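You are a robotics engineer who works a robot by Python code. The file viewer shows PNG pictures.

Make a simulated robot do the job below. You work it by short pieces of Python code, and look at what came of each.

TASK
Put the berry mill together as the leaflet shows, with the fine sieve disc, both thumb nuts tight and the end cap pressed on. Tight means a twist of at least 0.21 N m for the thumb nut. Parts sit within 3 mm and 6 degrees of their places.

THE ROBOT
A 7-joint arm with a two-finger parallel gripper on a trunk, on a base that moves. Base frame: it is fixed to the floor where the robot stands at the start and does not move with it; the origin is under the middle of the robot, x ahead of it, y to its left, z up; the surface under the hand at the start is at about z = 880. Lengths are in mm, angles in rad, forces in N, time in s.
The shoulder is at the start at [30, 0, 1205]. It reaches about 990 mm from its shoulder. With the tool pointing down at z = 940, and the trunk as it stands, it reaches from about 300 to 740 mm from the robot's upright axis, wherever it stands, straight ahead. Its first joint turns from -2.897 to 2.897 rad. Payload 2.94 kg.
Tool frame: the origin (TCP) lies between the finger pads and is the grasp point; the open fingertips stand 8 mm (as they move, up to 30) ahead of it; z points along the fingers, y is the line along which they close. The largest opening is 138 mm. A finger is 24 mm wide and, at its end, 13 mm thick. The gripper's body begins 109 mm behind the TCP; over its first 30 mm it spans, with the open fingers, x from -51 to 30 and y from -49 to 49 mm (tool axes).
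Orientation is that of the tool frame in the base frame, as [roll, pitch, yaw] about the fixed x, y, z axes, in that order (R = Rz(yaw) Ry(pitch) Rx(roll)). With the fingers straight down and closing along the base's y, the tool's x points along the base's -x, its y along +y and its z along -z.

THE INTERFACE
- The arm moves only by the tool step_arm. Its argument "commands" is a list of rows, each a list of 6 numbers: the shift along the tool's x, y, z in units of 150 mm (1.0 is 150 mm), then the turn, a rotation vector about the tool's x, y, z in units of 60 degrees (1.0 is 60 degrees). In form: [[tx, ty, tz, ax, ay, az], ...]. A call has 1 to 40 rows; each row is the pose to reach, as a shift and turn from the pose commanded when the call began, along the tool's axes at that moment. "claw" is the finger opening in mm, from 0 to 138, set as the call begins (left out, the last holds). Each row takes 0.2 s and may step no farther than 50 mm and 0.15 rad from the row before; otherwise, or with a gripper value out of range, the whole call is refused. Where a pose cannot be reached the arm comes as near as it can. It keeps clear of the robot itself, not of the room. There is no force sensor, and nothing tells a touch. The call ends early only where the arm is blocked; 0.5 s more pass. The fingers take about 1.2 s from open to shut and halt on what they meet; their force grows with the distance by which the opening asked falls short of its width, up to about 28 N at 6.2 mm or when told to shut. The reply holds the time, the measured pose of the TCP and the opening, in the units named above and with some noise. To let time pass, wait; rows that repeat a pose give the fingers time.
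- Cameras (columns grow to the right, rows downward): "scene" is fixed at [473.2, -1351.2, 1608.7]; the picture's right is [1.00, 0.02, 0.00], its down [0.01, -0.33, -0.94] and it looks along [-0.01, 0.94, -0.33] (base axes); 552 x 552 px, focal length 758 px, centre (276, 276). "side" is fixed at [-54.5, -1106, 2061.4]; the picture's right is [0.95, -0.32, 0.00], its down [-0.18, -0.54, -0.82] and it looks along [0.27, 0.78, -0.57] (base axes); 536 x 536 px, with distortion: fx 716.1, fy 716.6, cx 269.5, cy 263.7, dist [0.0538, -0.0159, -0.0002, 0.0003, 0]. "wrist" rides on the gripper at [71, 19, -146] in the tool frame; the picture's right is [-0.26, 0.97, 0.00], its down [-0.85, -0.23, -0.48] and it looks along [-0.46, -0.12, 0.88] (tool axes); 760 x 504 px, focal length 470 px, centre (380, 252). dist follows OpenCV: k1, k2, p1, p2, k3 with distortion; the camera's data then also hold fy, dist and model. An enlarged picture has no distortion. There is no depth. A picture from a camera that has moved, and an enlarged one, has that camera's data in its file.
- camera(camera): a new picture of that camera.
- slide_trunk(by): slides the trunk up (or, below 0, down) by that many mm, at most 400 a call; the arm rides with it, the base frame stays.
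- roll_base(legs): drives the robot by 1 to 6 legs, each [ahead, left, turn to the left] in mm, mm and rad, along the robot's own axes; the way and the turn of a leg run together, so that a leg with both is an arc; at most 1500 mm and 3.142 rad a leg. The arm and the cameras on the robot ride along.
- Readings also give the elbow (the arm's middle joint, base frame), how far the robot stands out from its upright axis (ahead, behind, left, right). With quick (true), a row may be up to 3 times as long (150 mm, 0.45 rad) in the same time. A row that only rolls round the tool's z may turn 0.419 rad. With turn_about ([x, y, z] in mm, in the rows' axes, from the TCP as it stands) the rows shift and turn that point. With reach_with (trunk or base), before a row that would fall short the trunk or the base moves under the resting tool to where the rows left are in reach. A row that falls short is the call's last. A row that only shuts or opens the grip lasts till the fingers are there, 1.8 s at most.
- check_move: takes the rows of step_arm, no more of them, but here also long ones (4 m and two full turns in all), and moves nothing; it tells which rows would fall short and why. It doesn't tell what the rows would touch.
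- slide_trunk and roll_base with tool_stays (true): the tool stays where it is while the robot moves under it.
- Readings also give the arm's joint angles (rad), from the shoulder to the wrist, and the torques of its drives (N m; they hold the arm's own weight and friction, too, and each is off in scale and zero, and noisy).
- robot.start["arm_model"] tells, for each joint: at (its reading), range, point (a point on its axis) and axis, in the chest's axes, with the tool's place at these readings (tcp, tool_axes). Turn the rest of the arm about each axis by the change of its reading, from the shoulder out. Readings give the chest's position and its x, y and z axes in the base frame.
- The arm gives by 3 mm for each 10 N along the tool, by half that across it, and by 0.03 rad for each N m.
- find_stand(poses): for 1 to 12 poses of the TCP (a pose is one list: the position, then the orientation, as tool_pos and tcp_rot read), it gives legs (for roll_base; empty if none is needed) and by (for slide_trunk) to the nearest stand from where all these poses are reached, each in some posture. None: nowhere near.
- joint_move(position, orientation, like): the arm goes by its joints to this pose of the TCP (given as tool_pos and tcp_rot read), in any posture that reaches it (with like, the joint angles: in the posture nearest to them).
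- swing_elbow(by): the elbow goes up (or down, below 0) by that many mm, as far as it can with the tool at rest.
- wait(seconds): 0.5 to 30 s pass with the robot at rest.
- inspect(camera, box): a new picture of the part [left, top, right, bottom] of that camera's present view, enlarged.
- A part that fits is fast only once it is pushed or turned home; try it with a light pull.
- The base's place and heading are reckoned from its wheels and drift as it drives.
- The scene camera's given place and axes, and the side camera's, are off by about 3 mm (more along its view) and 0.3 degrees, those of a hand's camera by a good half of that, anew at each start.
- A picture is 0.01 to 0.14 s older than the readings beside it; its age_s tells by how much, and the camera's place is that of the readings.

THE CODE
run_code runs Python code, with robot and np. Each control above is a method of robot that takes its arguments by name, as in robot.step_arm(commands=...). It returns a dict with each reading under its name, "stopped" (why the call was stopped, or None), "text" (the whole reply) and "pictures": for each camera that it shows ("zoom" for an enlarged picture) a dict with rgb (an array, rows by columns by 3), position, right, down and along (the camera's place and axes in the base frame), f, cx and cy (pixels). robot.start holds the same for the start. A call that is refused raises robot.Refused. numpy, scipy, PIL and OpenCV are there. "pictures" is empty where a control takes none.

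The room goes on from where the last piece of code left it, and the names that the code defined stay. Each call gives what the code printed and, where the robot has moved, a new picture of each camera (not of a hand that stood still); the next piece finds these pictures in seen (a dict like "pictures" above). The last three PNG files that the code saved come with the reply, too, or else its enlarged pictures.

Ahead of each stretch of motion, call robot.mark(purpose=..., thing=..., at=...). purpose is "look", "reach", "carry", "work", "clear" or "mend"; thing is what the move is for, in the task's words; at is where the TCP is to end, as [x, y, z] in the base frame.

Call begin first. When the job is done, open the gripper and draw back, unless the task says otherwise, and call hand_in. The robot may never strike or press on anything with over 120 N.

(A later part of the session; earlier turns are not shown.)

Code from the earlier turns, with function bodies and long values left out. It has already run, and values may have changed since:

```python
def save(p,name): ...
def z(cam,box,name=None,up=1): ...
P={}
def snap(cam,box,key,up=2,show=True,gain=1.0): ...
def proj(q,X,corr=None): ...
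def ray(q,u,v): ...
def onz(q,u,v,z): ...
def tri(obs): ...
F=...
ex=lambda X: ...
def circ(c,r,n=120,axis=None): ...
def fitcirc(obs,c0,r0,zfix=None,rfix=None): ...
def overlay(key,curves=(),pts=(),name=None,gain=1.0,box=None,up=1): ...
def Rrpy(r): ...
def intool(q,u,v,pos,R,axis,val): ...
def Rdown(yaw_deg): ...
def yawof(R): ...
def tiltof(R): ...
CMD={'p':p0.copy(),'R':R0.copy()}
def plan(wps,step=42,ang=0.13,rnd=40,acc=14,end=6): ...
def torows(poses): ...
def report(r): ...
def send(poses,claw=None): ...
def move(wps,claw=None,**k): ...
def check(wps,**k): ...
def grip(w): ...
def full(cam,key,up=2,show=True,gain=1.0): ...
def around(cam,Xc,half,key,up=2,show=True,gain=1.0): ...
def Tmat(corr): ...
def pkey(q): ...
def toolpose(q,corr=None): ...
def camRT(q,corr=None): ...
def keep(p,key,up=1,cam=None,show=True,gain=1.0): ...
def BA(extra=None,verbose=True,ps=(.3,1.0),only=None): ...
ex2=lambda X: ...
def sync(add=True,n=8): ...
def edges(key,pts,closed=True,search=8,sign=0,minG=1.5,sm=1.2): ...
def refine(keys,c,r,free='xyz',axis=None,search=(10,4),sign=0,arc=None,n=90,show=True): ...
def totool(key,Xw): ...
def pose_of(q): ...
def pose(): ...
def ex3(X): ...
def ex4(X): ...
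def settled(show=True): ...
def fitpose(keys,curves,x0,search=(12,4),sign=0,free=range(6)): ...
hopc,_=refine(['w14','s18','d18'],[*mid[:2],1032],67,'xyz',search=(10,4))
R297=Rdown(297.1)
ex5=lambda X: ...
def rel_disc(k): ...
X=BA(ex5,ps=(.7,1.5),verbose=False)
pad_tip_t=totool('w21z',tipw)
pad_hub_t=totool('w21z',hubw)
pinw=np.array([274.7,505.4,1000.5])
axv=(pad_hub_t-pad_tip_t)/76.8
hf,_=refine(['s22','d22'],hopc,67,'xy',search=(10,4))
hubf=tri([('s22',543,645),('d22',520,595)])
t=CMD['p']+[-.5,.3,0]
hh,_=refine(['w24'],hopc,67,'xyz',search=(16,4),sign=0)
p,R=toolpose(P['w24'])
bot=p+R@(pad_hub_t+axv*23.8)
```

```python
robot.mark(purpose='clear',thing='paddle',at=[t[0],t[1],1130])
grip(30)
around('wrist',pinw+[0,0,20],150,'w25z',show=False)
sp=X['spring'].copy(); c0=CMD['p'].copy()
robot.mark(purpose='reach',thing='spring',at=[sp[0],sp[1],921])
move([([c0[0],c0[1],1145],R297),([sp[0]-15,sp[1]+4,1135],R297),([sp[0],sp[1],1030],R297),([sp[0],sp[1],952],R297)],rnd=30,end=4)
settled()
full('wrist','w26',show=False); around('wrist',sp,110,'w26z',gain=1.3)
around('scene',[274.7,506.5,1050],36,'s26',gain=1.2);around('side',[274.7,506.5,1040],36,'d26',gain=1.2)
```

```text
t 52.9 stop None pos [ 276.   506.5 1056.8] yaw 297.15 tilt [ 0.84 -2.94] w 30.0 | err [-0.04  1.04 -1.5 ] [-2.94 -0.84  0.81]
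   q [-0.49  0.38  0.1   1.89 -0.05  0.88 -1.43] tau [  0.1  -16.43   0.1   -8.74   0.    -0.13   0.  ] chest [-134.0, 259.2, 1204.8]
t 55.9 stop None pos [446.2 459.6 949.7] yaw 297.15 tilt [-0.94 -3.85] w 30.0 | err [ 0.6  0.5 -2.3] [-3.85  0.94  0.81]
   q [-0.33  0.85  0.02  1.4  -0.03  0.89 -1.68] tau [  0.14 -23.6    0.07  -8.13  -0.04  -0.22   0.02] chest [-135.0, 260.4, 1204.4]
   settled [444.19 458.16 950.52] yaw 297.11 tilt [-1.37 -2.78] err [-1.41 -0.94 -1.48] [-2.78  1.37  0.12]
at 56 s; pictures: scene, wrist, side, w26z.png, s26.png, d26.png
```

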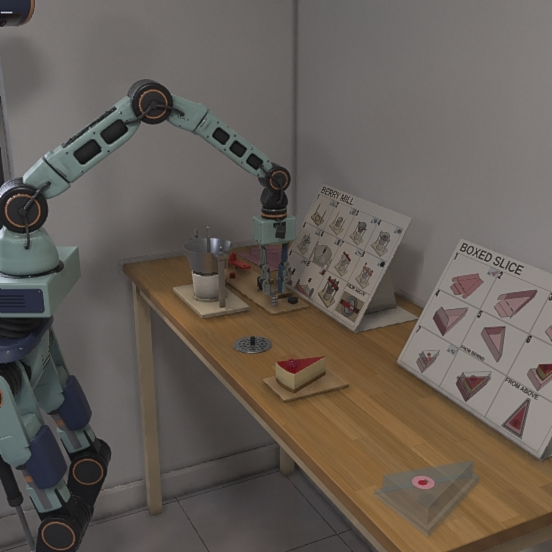

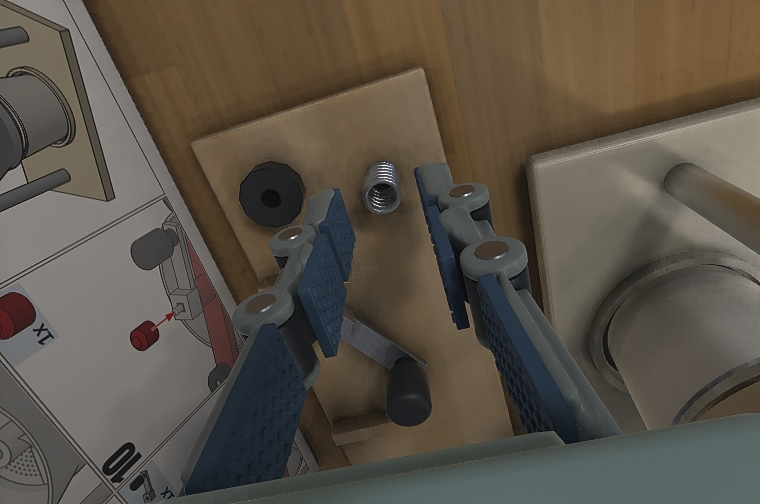

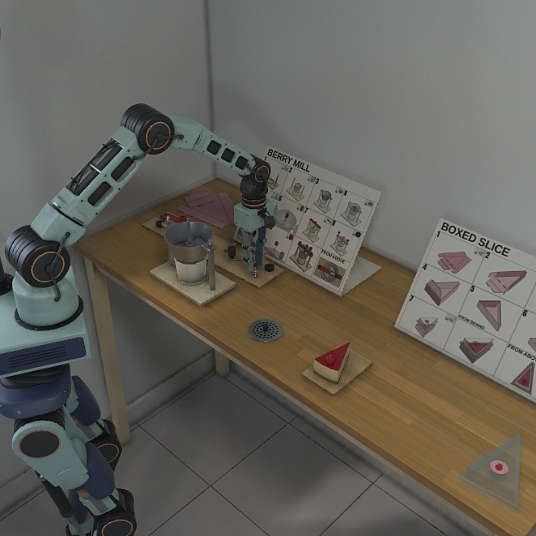

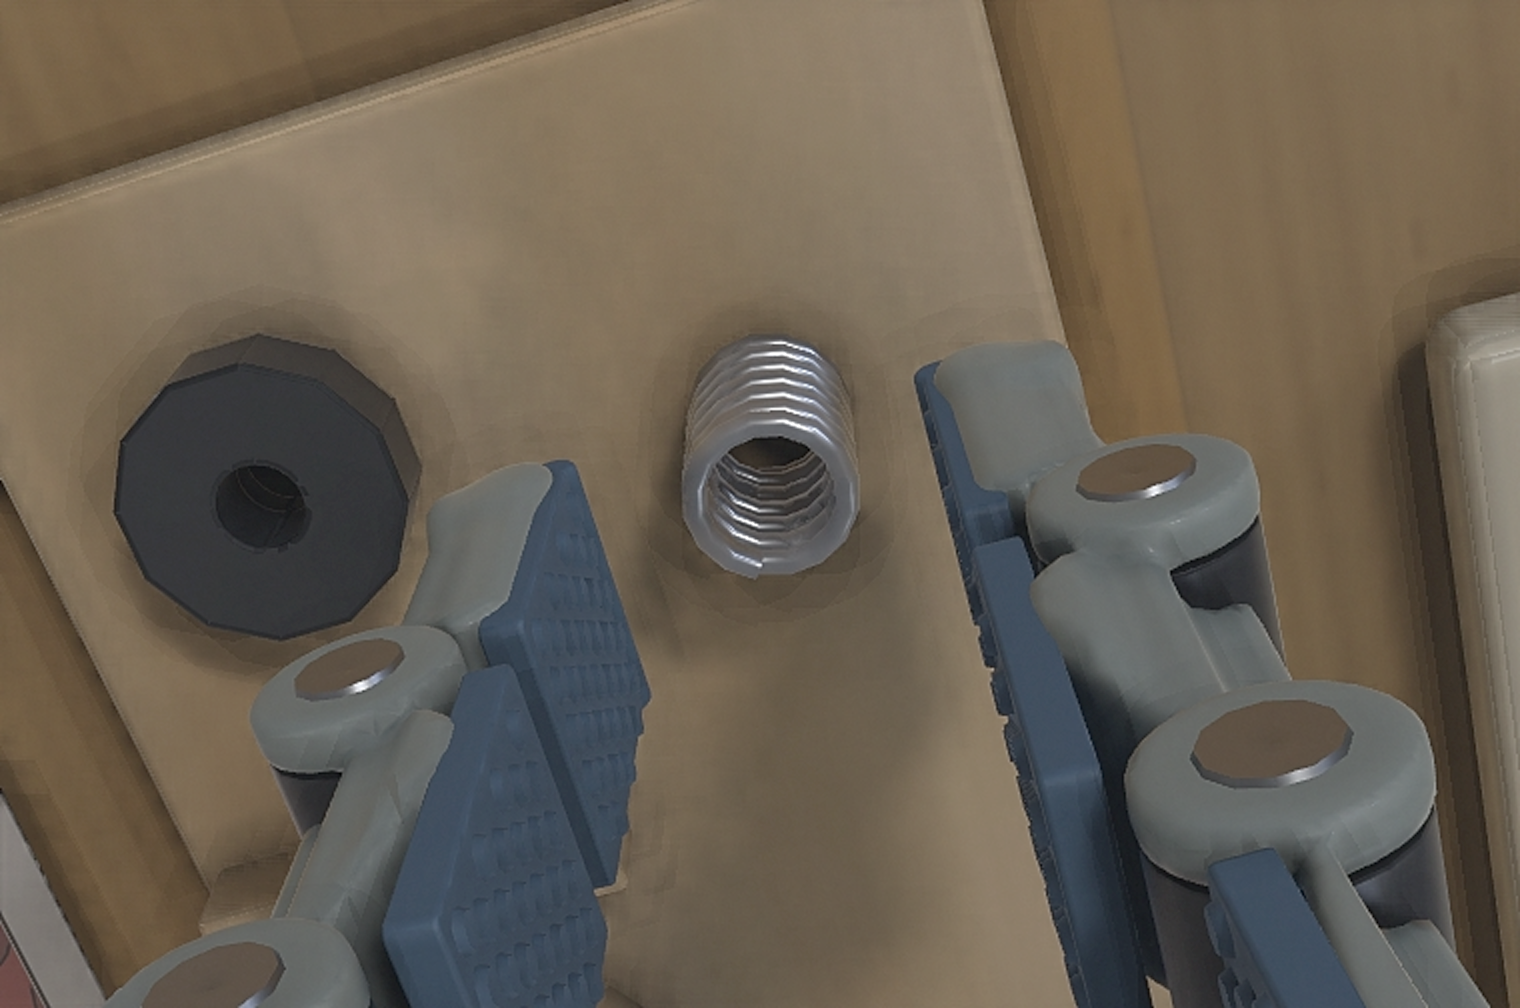

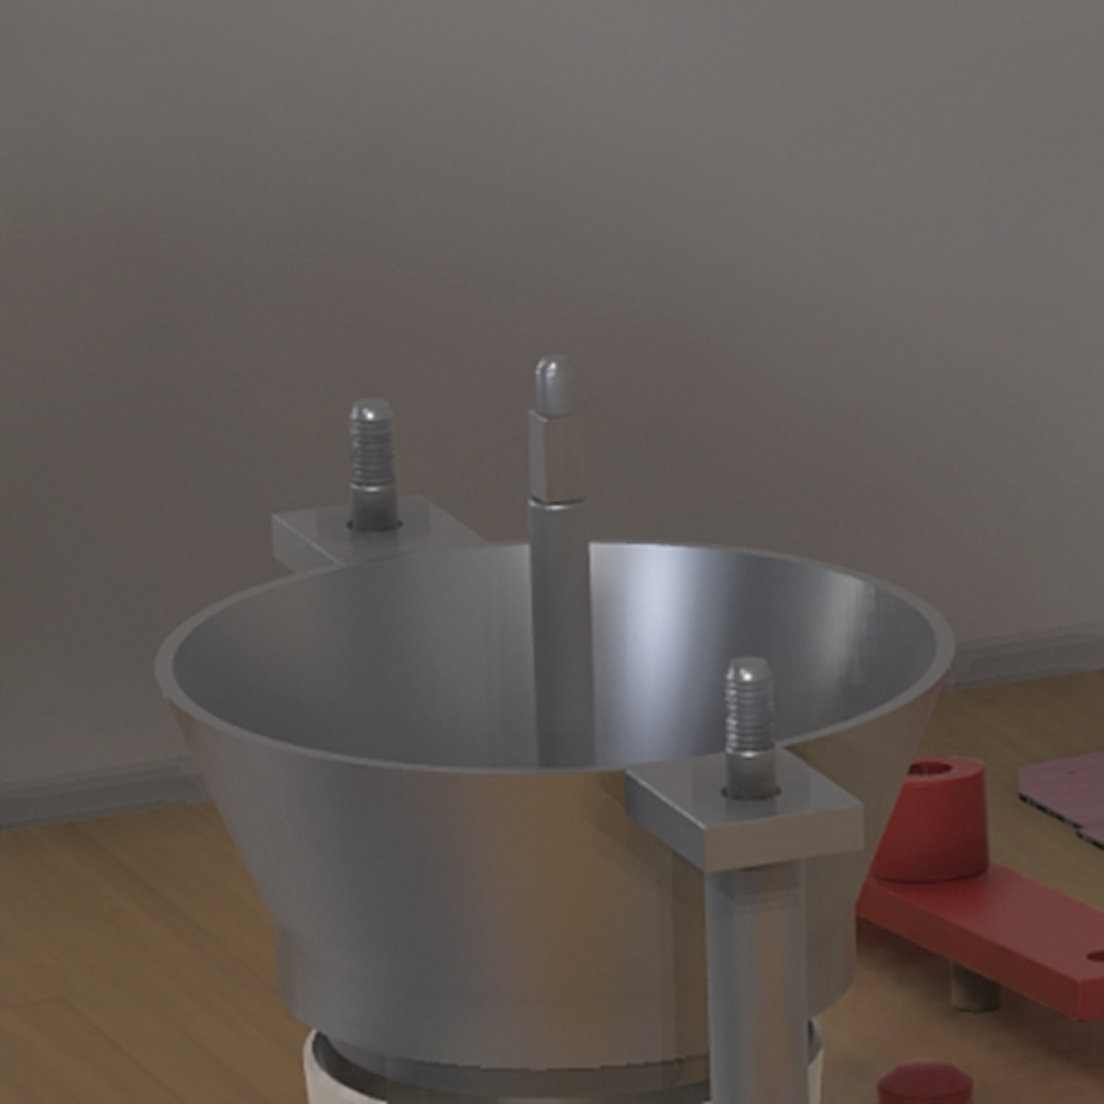

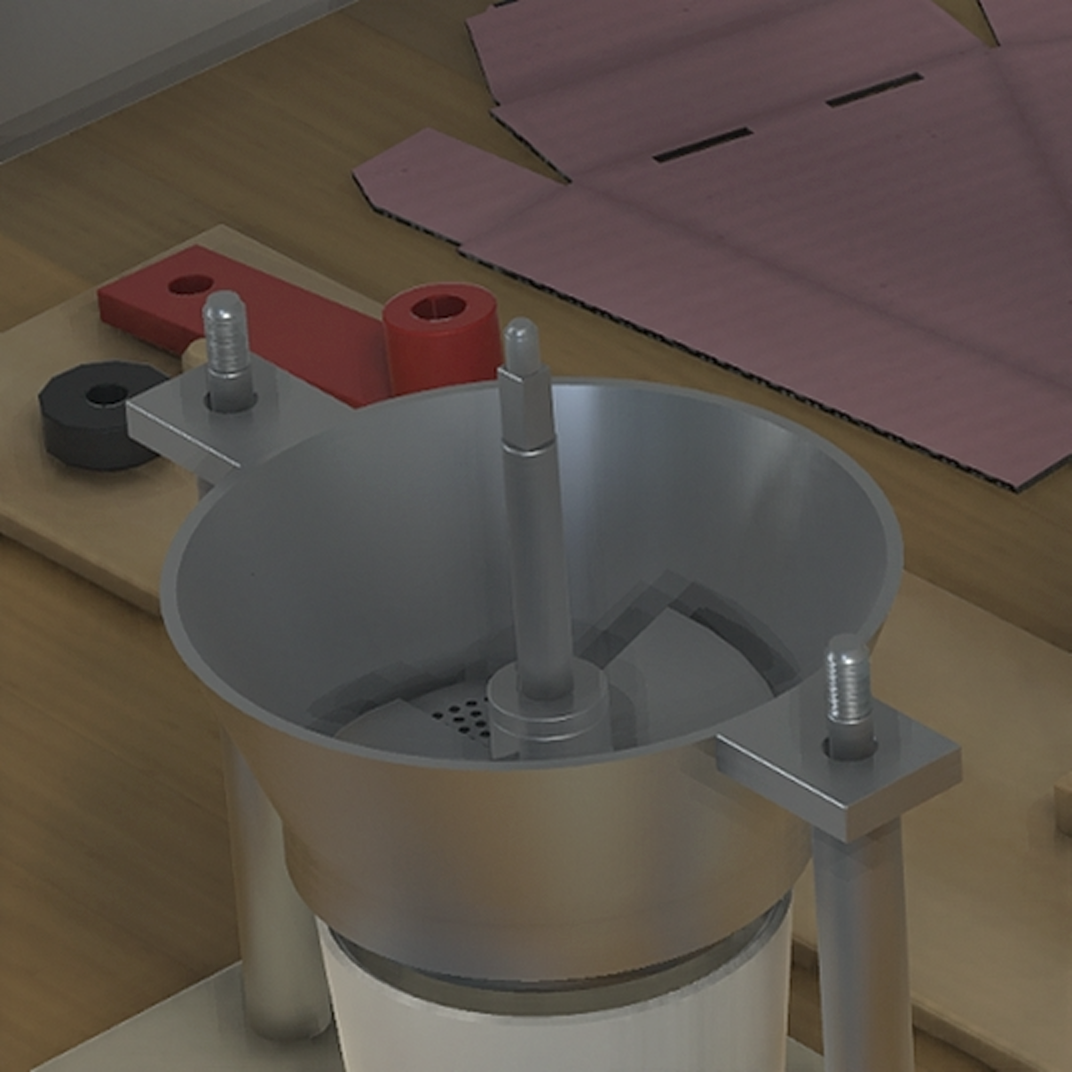

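```python
shaft=tri([('s26',552,358),('d26',520,324)]); print('shaft tip',shaft,'hub',onz('d26',547,686,shaft[2]-76.8),'tips',tri([('s26',748,661),('d26',847,640)]),tri([('s26',370,403),('d26',223,299)]))
F['spring'].append(('w26z',771,498));F['nutN'].append(('w26z',262,505))
X=BA(ex5,ps=(.7,1.5),verbose=False)
p,R=toolpose(P['w26z']); print(X['spring'],X['nutN'],totool('w26z',X['spring']),p)
off=X['spring']-p; t=CMD['p']+[.6*off[0],.6*off[1],0]
move([([t[0],t[1],922],R297)],step=12,end=4)
grip(11); settled()
around('wrist',sp,110,'w27z',gain=1.3);around('scene',sp,22,'s27',gain=1.3)
```

```text
shaft tip [ 275.71  506.38 1083.75] hub [ 275.76  506.64 1006.95] tips [ 313.67  430.29 1054.79] [ 236.17  581.43 1054.49]
[445.39 458.99 910.32] [493.07 474.24 899.63] [ 0.07 -0.52 40.57] [444.93 458.92 950.89]
t 56.8 stop None pos [446.  458.7 921.2] yaw 297.15 tilt [-0.94 -3.85] w 30.0 | err [ 0.13 -0.44 -0.8 ] [-3.85  0.94  0.81]
   q [-0.33  0.9   0.03  1.41 -0.03  0.84 -1.68] tau [ -0.05 -23.94   0.68  -8.55   0.01  -0.23   0.03] chest [-135.0, 260.4, 1204.4]
t 57.6 stop None pos [446.  458.8 921.3] yaw 297.15 tilt [ 0.84 -2.94] w 15.6 | err [ 0.13 -0.34 -0.7 ] [-2.94 -0.84  0.81]
   q [-0.33  0.9   0.03  1.41 -0.03  0.84 -1.68] tau [ -0.08 -24.03  -0.06  -8.03   0.01  -0.17  -0.07] chest [-135.1, 260.4, 1204.4]
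   settled [445.58 459.62 920.96] yaw 297.18 tilt [ 1.93 -1.5 ] err [-0.29  0.48 -1.04] [-1.5  -1.93  1.43]
at 58 s; pictures: scene, wrist, side, w27z.png, s27.png
```

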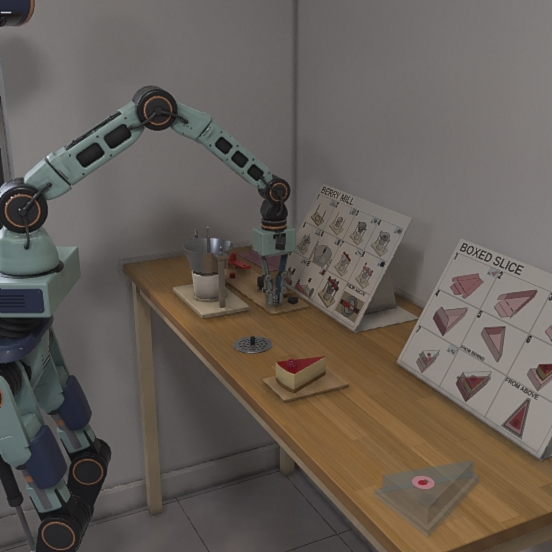

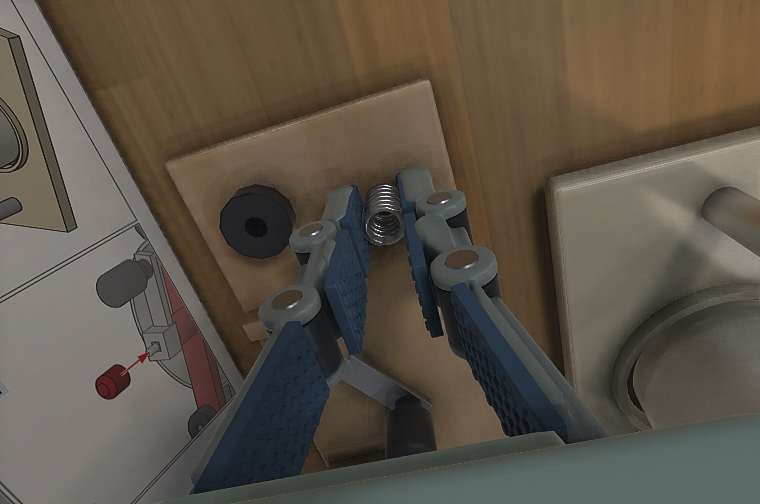

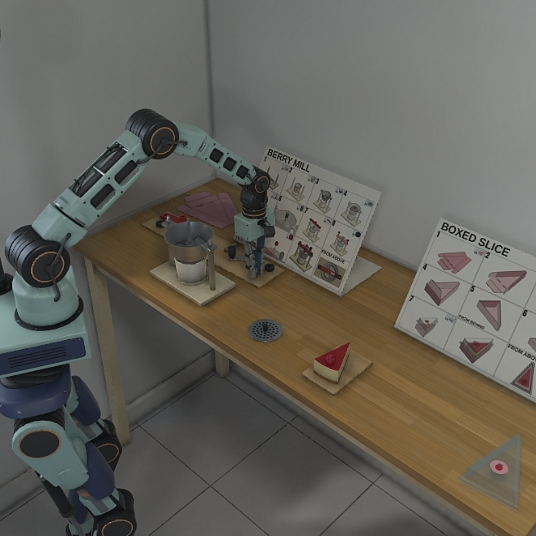

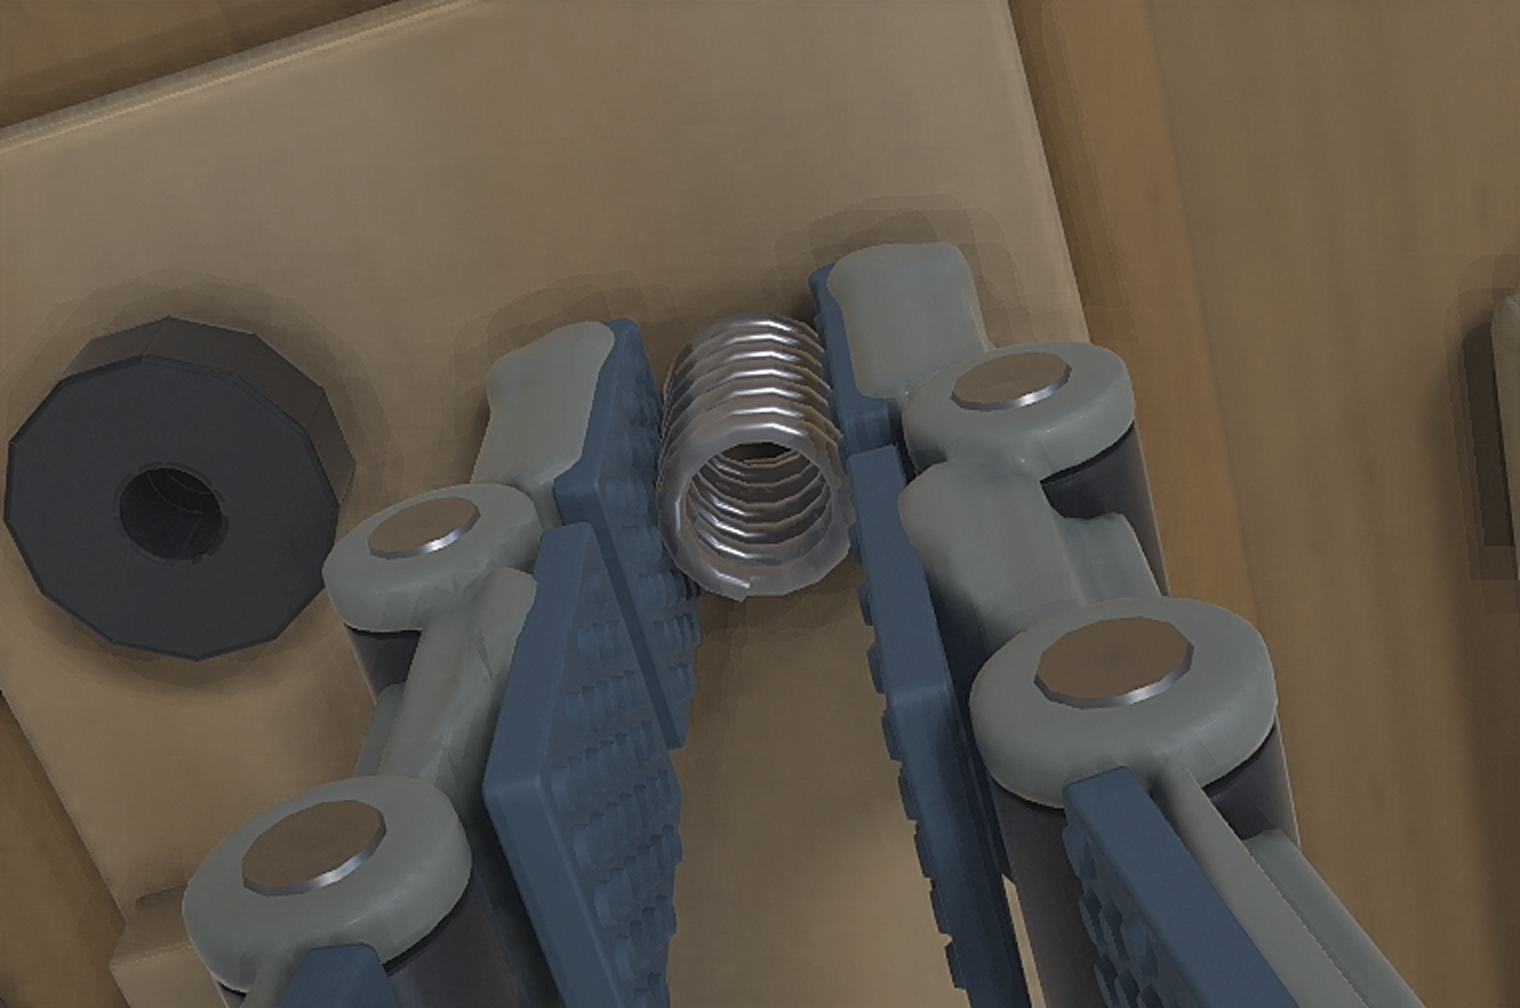

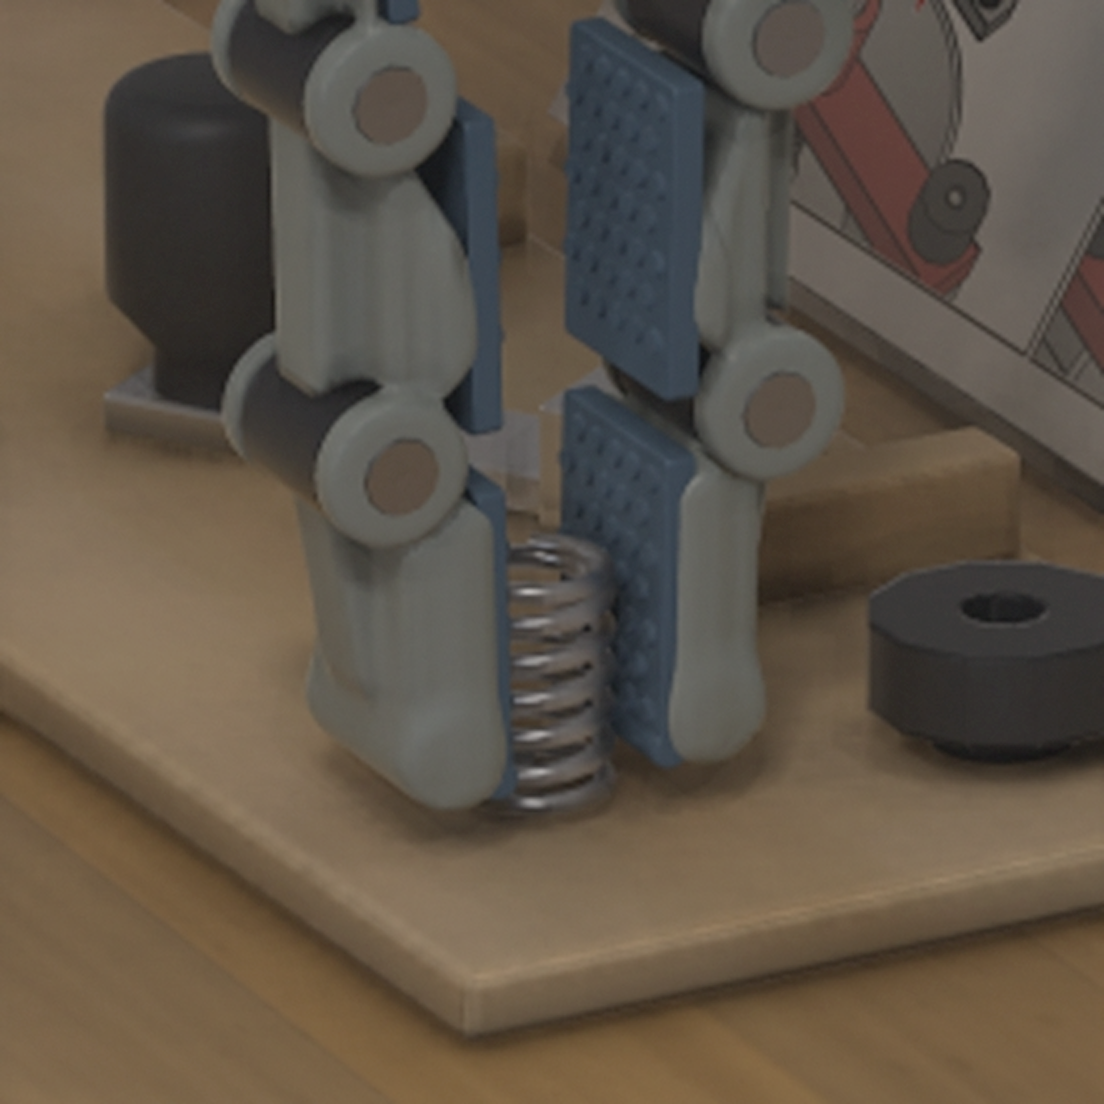

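```python
spr_t=totool('w27z',onz('w27z',758,510,910.3)); print(spr_t)
t=shaft-R297@spr_t; t[2]=1007+36.5
robot.mark(purpose='carry',thing='spring',at=t.tolist())
c0=CMD['p'].copy()
move([([c0[0],c0[1],1030],R297),([c0[0]-40,c0[1]+11,1150],R297),([t[0],t[1],1150],R297),([t[0],t[1],1127],R297,12)],rnd=45,end=4)
settled()
full('wrist','w28',show=False); around('wrist',shaft,100,'w28z',gain=1.3)
around('scene',shaft+[0,0,10],22,'s28',gain=1.3);around('side',shaft+[0,0,10],22,'d28',gain=1.3)
```

```text
[ 0.15 -0.03 10.66]
t 60.7 stop None pos [ 275.5  507.7 1125.6] yaw 297.15 tilt [ 0.84 -2.94] w 15.6 | err [-0.11  1.2  -1.4 ] [-2.94 -0.84  0.81]
   q [-0.49  0.28  0.1   1.81 -0.04  1.06 -1.44] tau [  0.12 -14.87   0.37  -9.14   0.01  -0.22   0.03] chest [-135.2, 260.3, 1205.8]
   settled [ 274.61  506.34 1125.76] yaw 297.16 tilt [-0.79 -0.76] err [-1.   -0.17 -1.24] [-0.76  0.79  1.01]
at 61 s; pictures: scene, wrist, side, w28z.png, s28.png, d28.png
```

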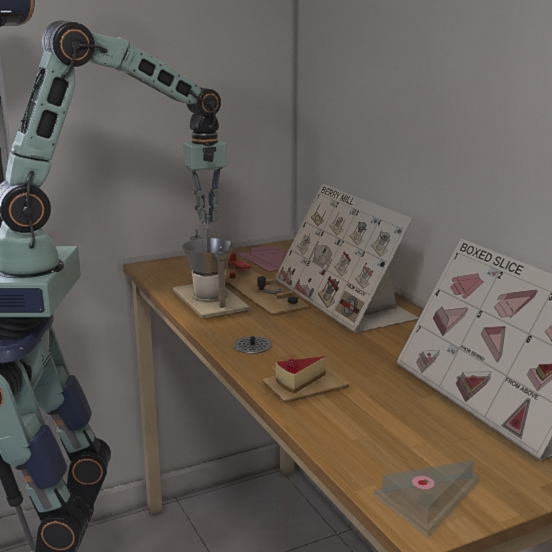

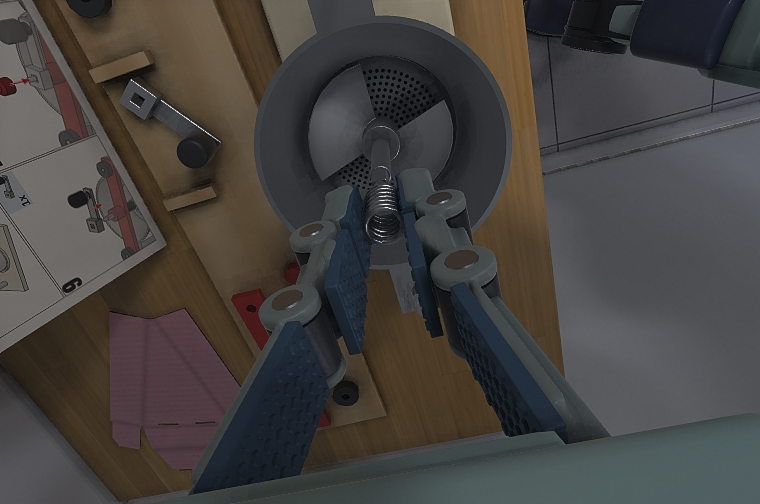

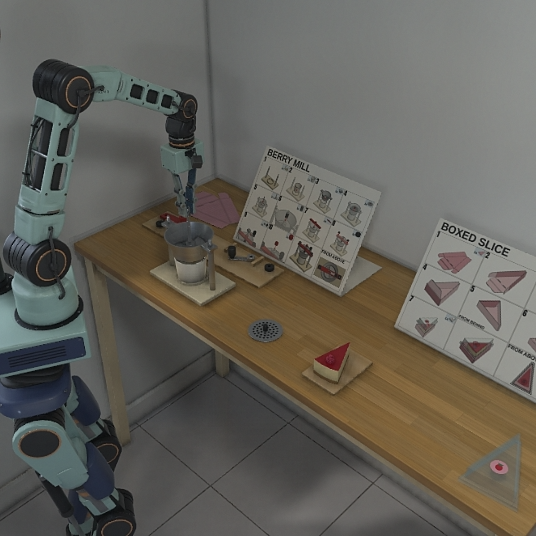

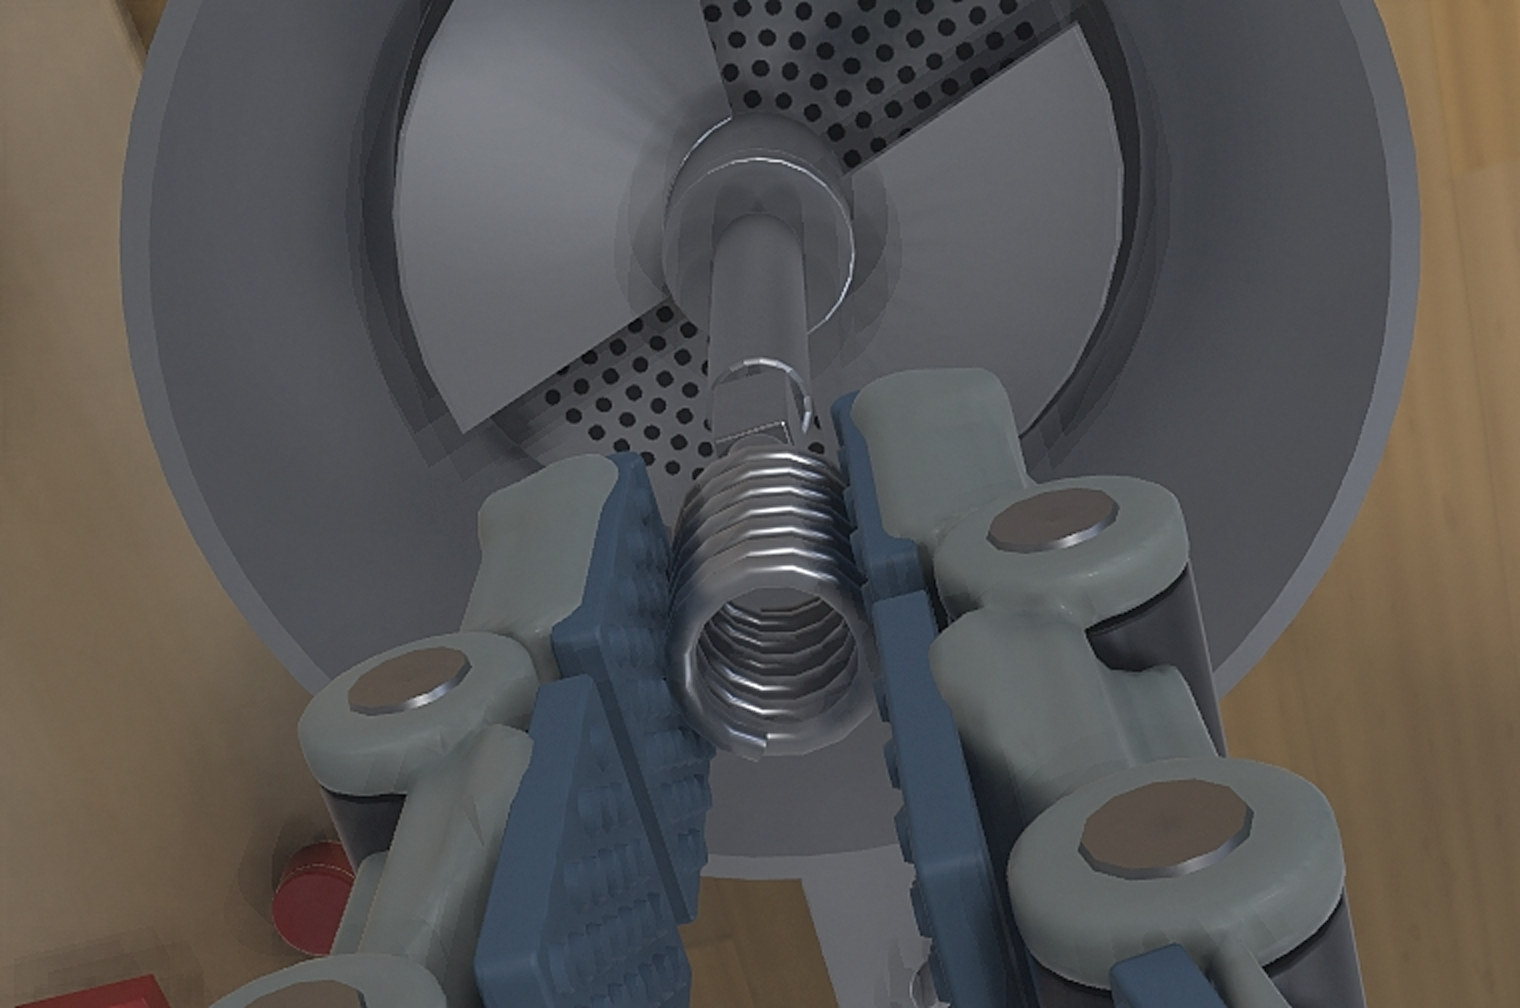

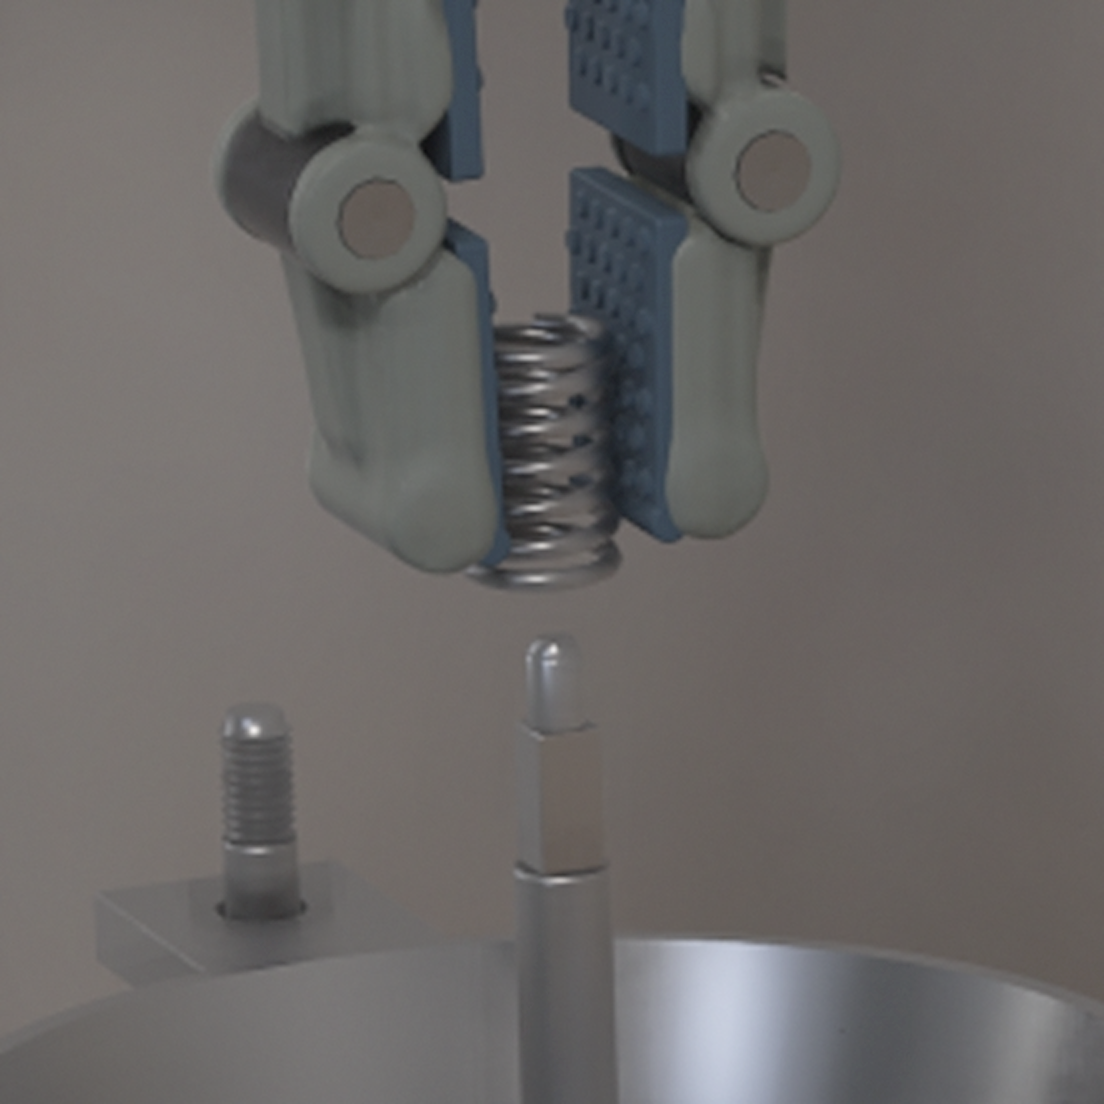

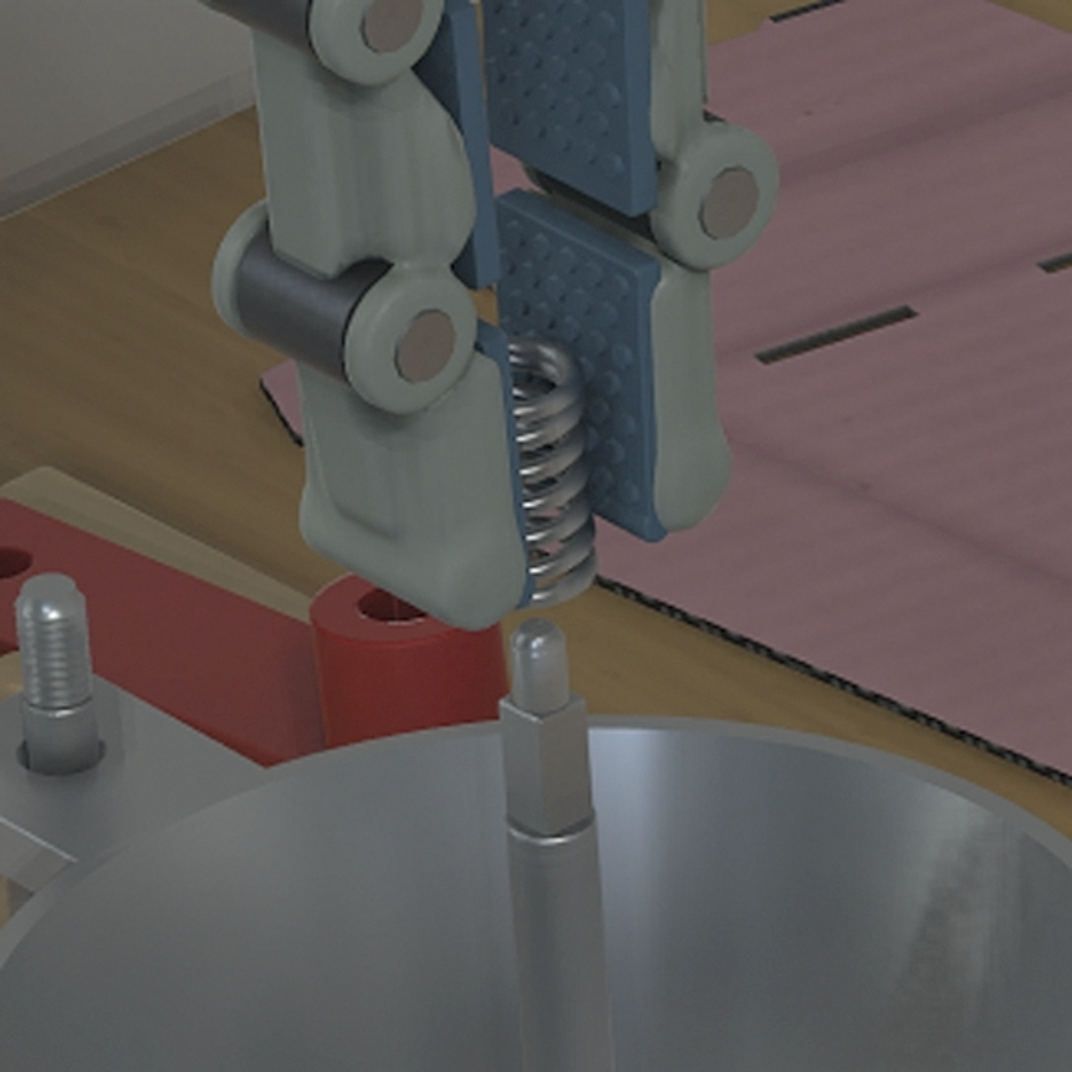

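```python
hh,_=refine(['w28'],hopc,67,'xyz',search=(10,4)); dz=hh[2]-1032.6
a=onz('w28z',759,254,1007+dz); b=onz('w28z',760,405,1060.6+dz); print(totool('w28z',a),totool('w28z',b))
print('scene spring bottom',onz('s28',545,563,1090.5),'shaft',onz('s28',552,638,1083.75))
p,R=toolpose(P['w28z']); off=b-(p+R@[spr_t[0],spr_t[1],60]); print(off)
t=CMD['p']+[.7*off[0],.7*off[1],0]
move([([t[0],t[1],1120],R297),([t[0],t[1],1090],R297)],step=7,rnd=3,end=5); settled()
around('wrist',shaft-[0,0,20],100,'w29z',gain=1.3);around('scene',shaft-[0,0,15],22,'s29',gain=1.3)
```

```text
refine ['w28'] [ 274.42  506.31 1032.33   67.  ] n 71 inl 68 med 0.19
[  0.29  -0.96 119.03] [ 0.97 -0.82 65.43]
scene spring bottom [ 274.83  509.59 1090.5 ] shaft [ 275.71  505.47 1083.75]
[ 1.07 -0.37 -5.43]
t 62.3 stop None pos [ 277.   505.1 1088.1] yaw 297.15 tilt [-0.94 -3.85] w 15.6 | err [ 0.64 -1.14 -1.9 ] [-3.85  0.94  0.81]
   q [-0.48  0.33  0.1   1.86 -0.04  0.96 -1.44] tau [  0.13 -16.03   0.51  -9.05  -0.05  -0.05   0.01] chest [-134.9, 260.4, 1205.8]
   settled [ 276.54  505.07 1087.56] yaw 297.11 tilt [-0.4 -2. ] err [ 0.17 -1.17 -2.44] [-2.    0.4   0.09]
at 62 s; pictures: scene, wrist, side, w29z.png, s29.png
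```

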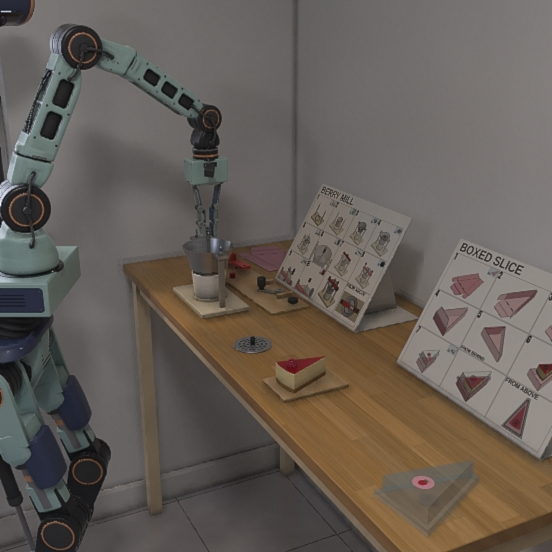

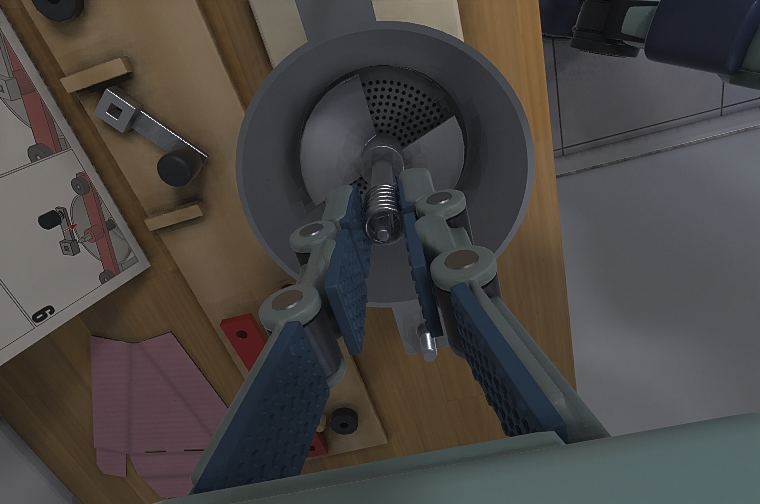

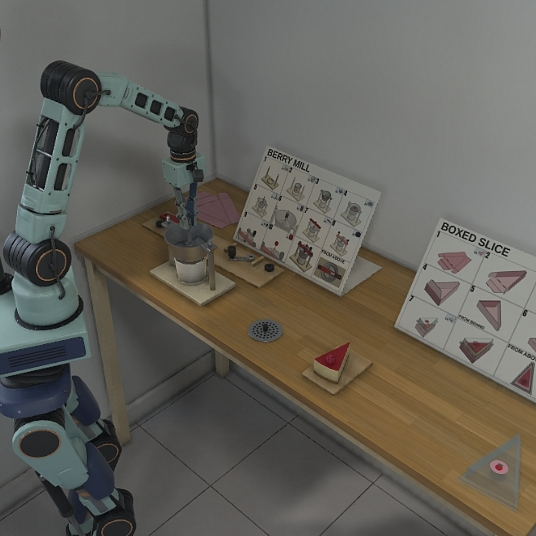

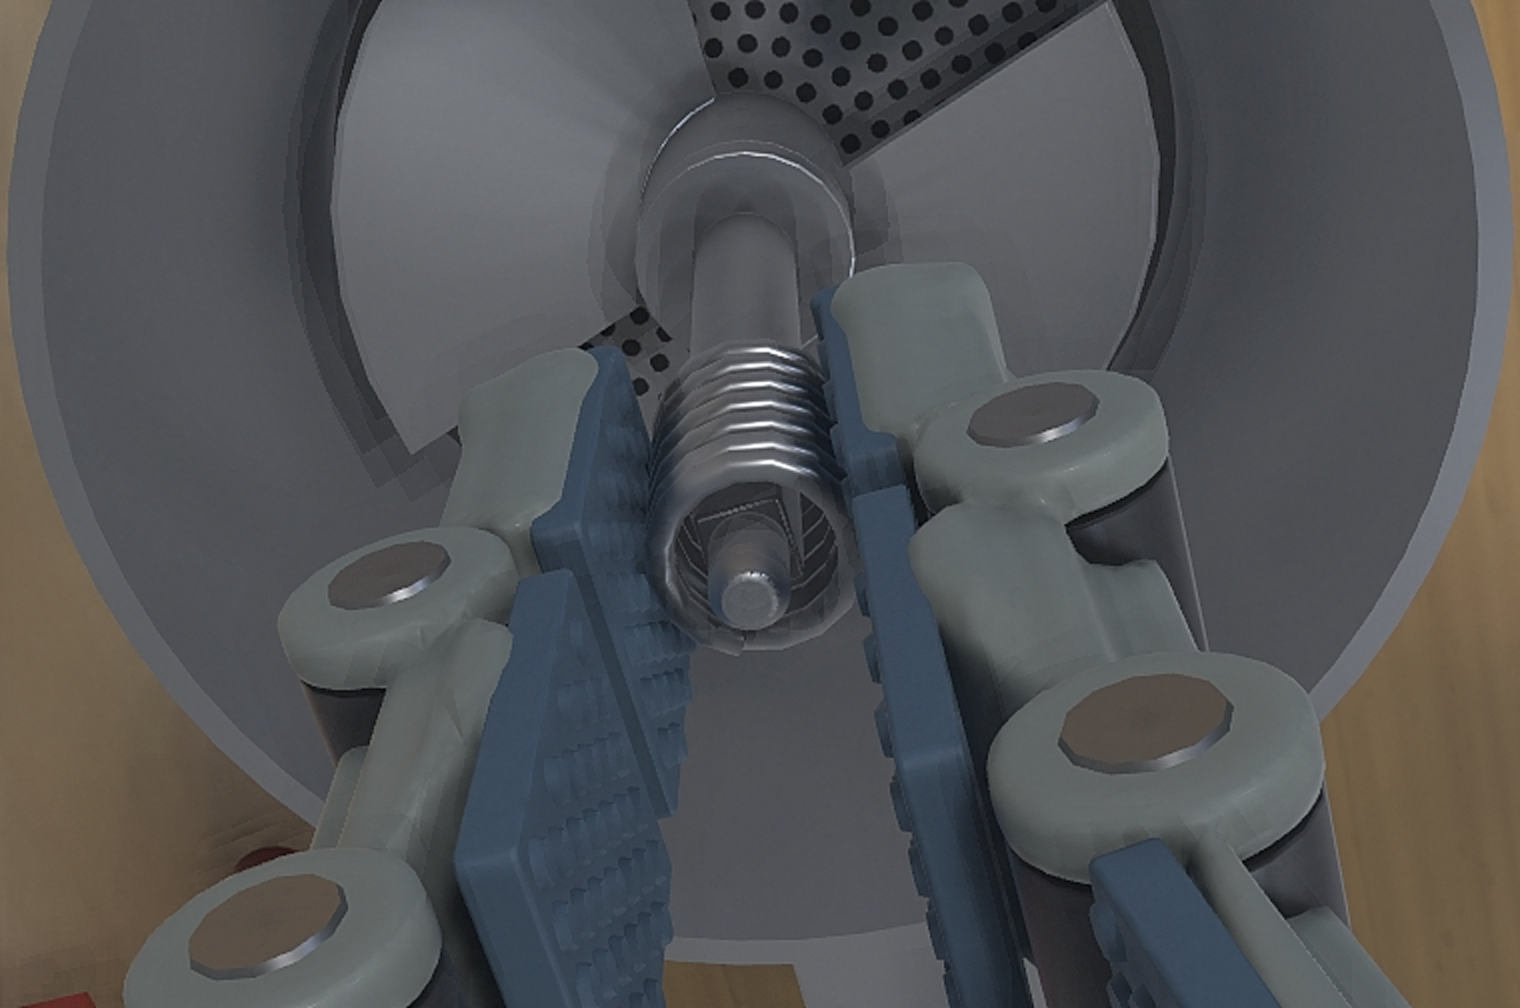

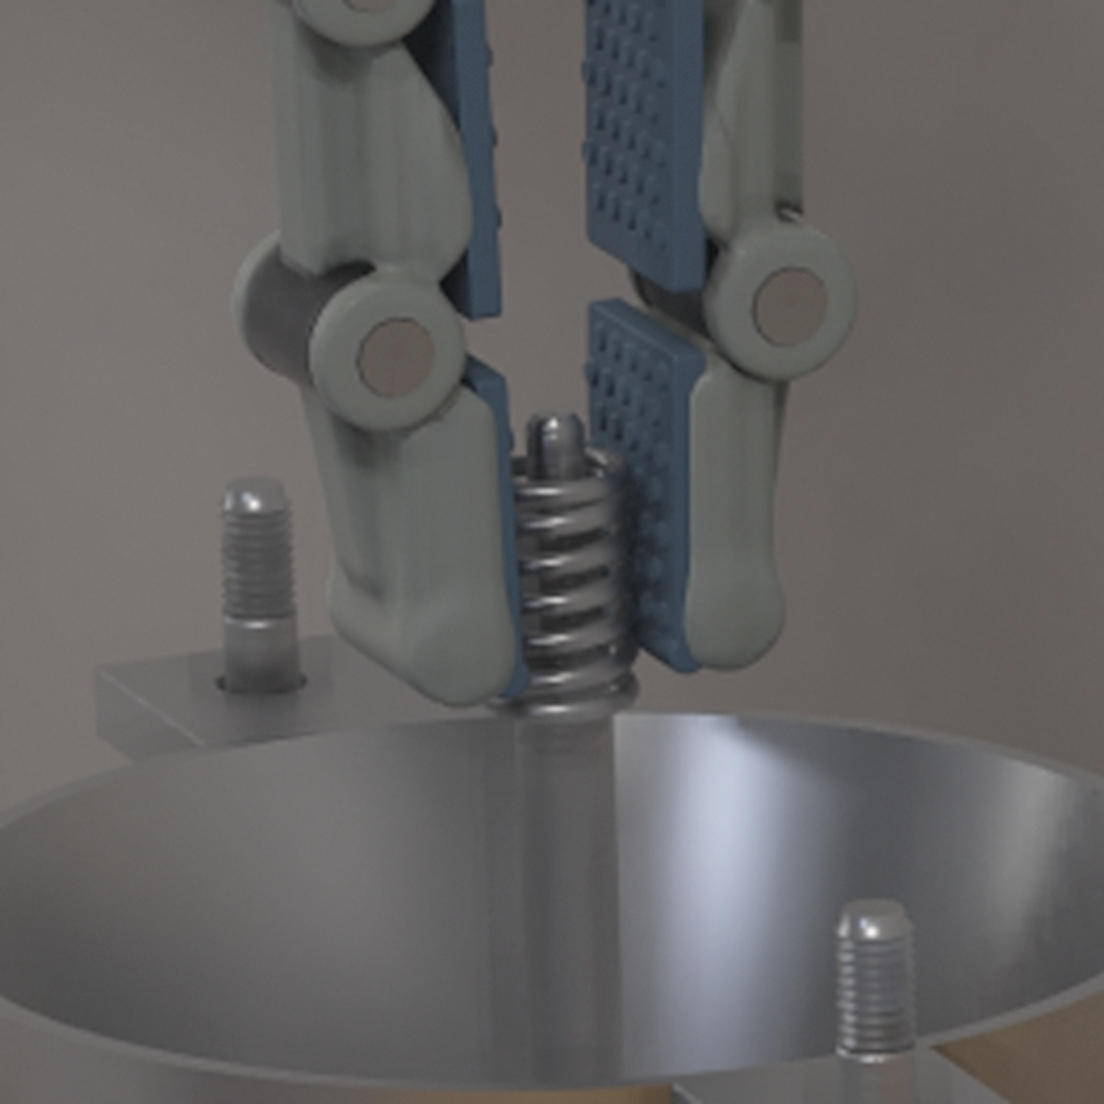

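```python
move([([t[0],t[1],1045.8],R297)],step=13,end=3); settled()
robot.mark(purpose='clear',thing='spring',at=[t[0],t[1],1135])
grip(44)
around('wrist',shaft-[0,0,50],110,'w30z',gain=1.3)
bx=X['brN']-X['brF']; print(np.linalg.norm(bx)); bx/=np.linalg.norm(bx); bm=(X['brN']+X['brF'])/2
print(bm,np.degrees(np.arctan2(bx[1],bx[0]))%360,np.degrees(np.arcsin(bx[2])))
by=np.cross([0,0,1],bx); by/=np.linalg.norm(by); bz=np.cross(bx,by); print('boss in bridge frame',(X['brC']-bm)@np.c_[bx,by,bz])
for o in ([('w20',1024,283),('wp1',1034,786),('d1',607,248)],[('w20',1047,388),('wp1',839,828),('d1',678,214)],[('w10',52,714),('w8',329,356),('d1',224,28)],[('w10',146,709),('w8',382,355),('d1',157,58)]):
    print((tri(o)-bm)@np.c_[bx,by,bz])
```

```text
t 63.5 stop None pos [ 277.9  505.6 1042.8] yaw 297.15 tilt [ 0.84 -2.94] w 15.6 | err [ 1.54 -0.64 -3.  ] [-2.94 -0.84  0.81]
   q [-0.51  0.39  0.07  1.9  -0.04  0.85 -1.44] tau [  0.1  -16.99   1.55  -8.53   0.03  -0.08   0.01] chest [-134.5, 260.1, 1204.2]
   settled [ 277.96  505.38 1044.31] yaw 297.08 tilt [-0.45 -1.32] err [ 1.59 -0.87 -1.49] [-1.32  0.45 -0.28]
t 64.2 stop None pos [ 277.   505.5 1045.3] yaw 297.15 tilt [ 0.84 -2.94] w 43.9 | err [ 0.64 -0.74 -0.5 ] [-2.94 -0.84  0.81]
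   q [-0.51  0.39  0.07  1.9  -0.04  0.85 -1.44] tau [ -0.02 -16.32   0.27  -8.49   0.04  -0.13  -0.03] chest [-134.7, 260.0, 1204.2]
170.25750371375875
[316.88 782.48 903.11] 297.64658255694496 5.256234805313987
boss in bridge frame [-0.43  0.83 19.86]
[101.95 -15.34   2.09]
[99.47 13.89 -0.81]
[-99.78  13.04  -0.62]
[-102.65   -9.6    -2.29]
at 64 s; pictures: scene, wrist, side, w30z.png
```

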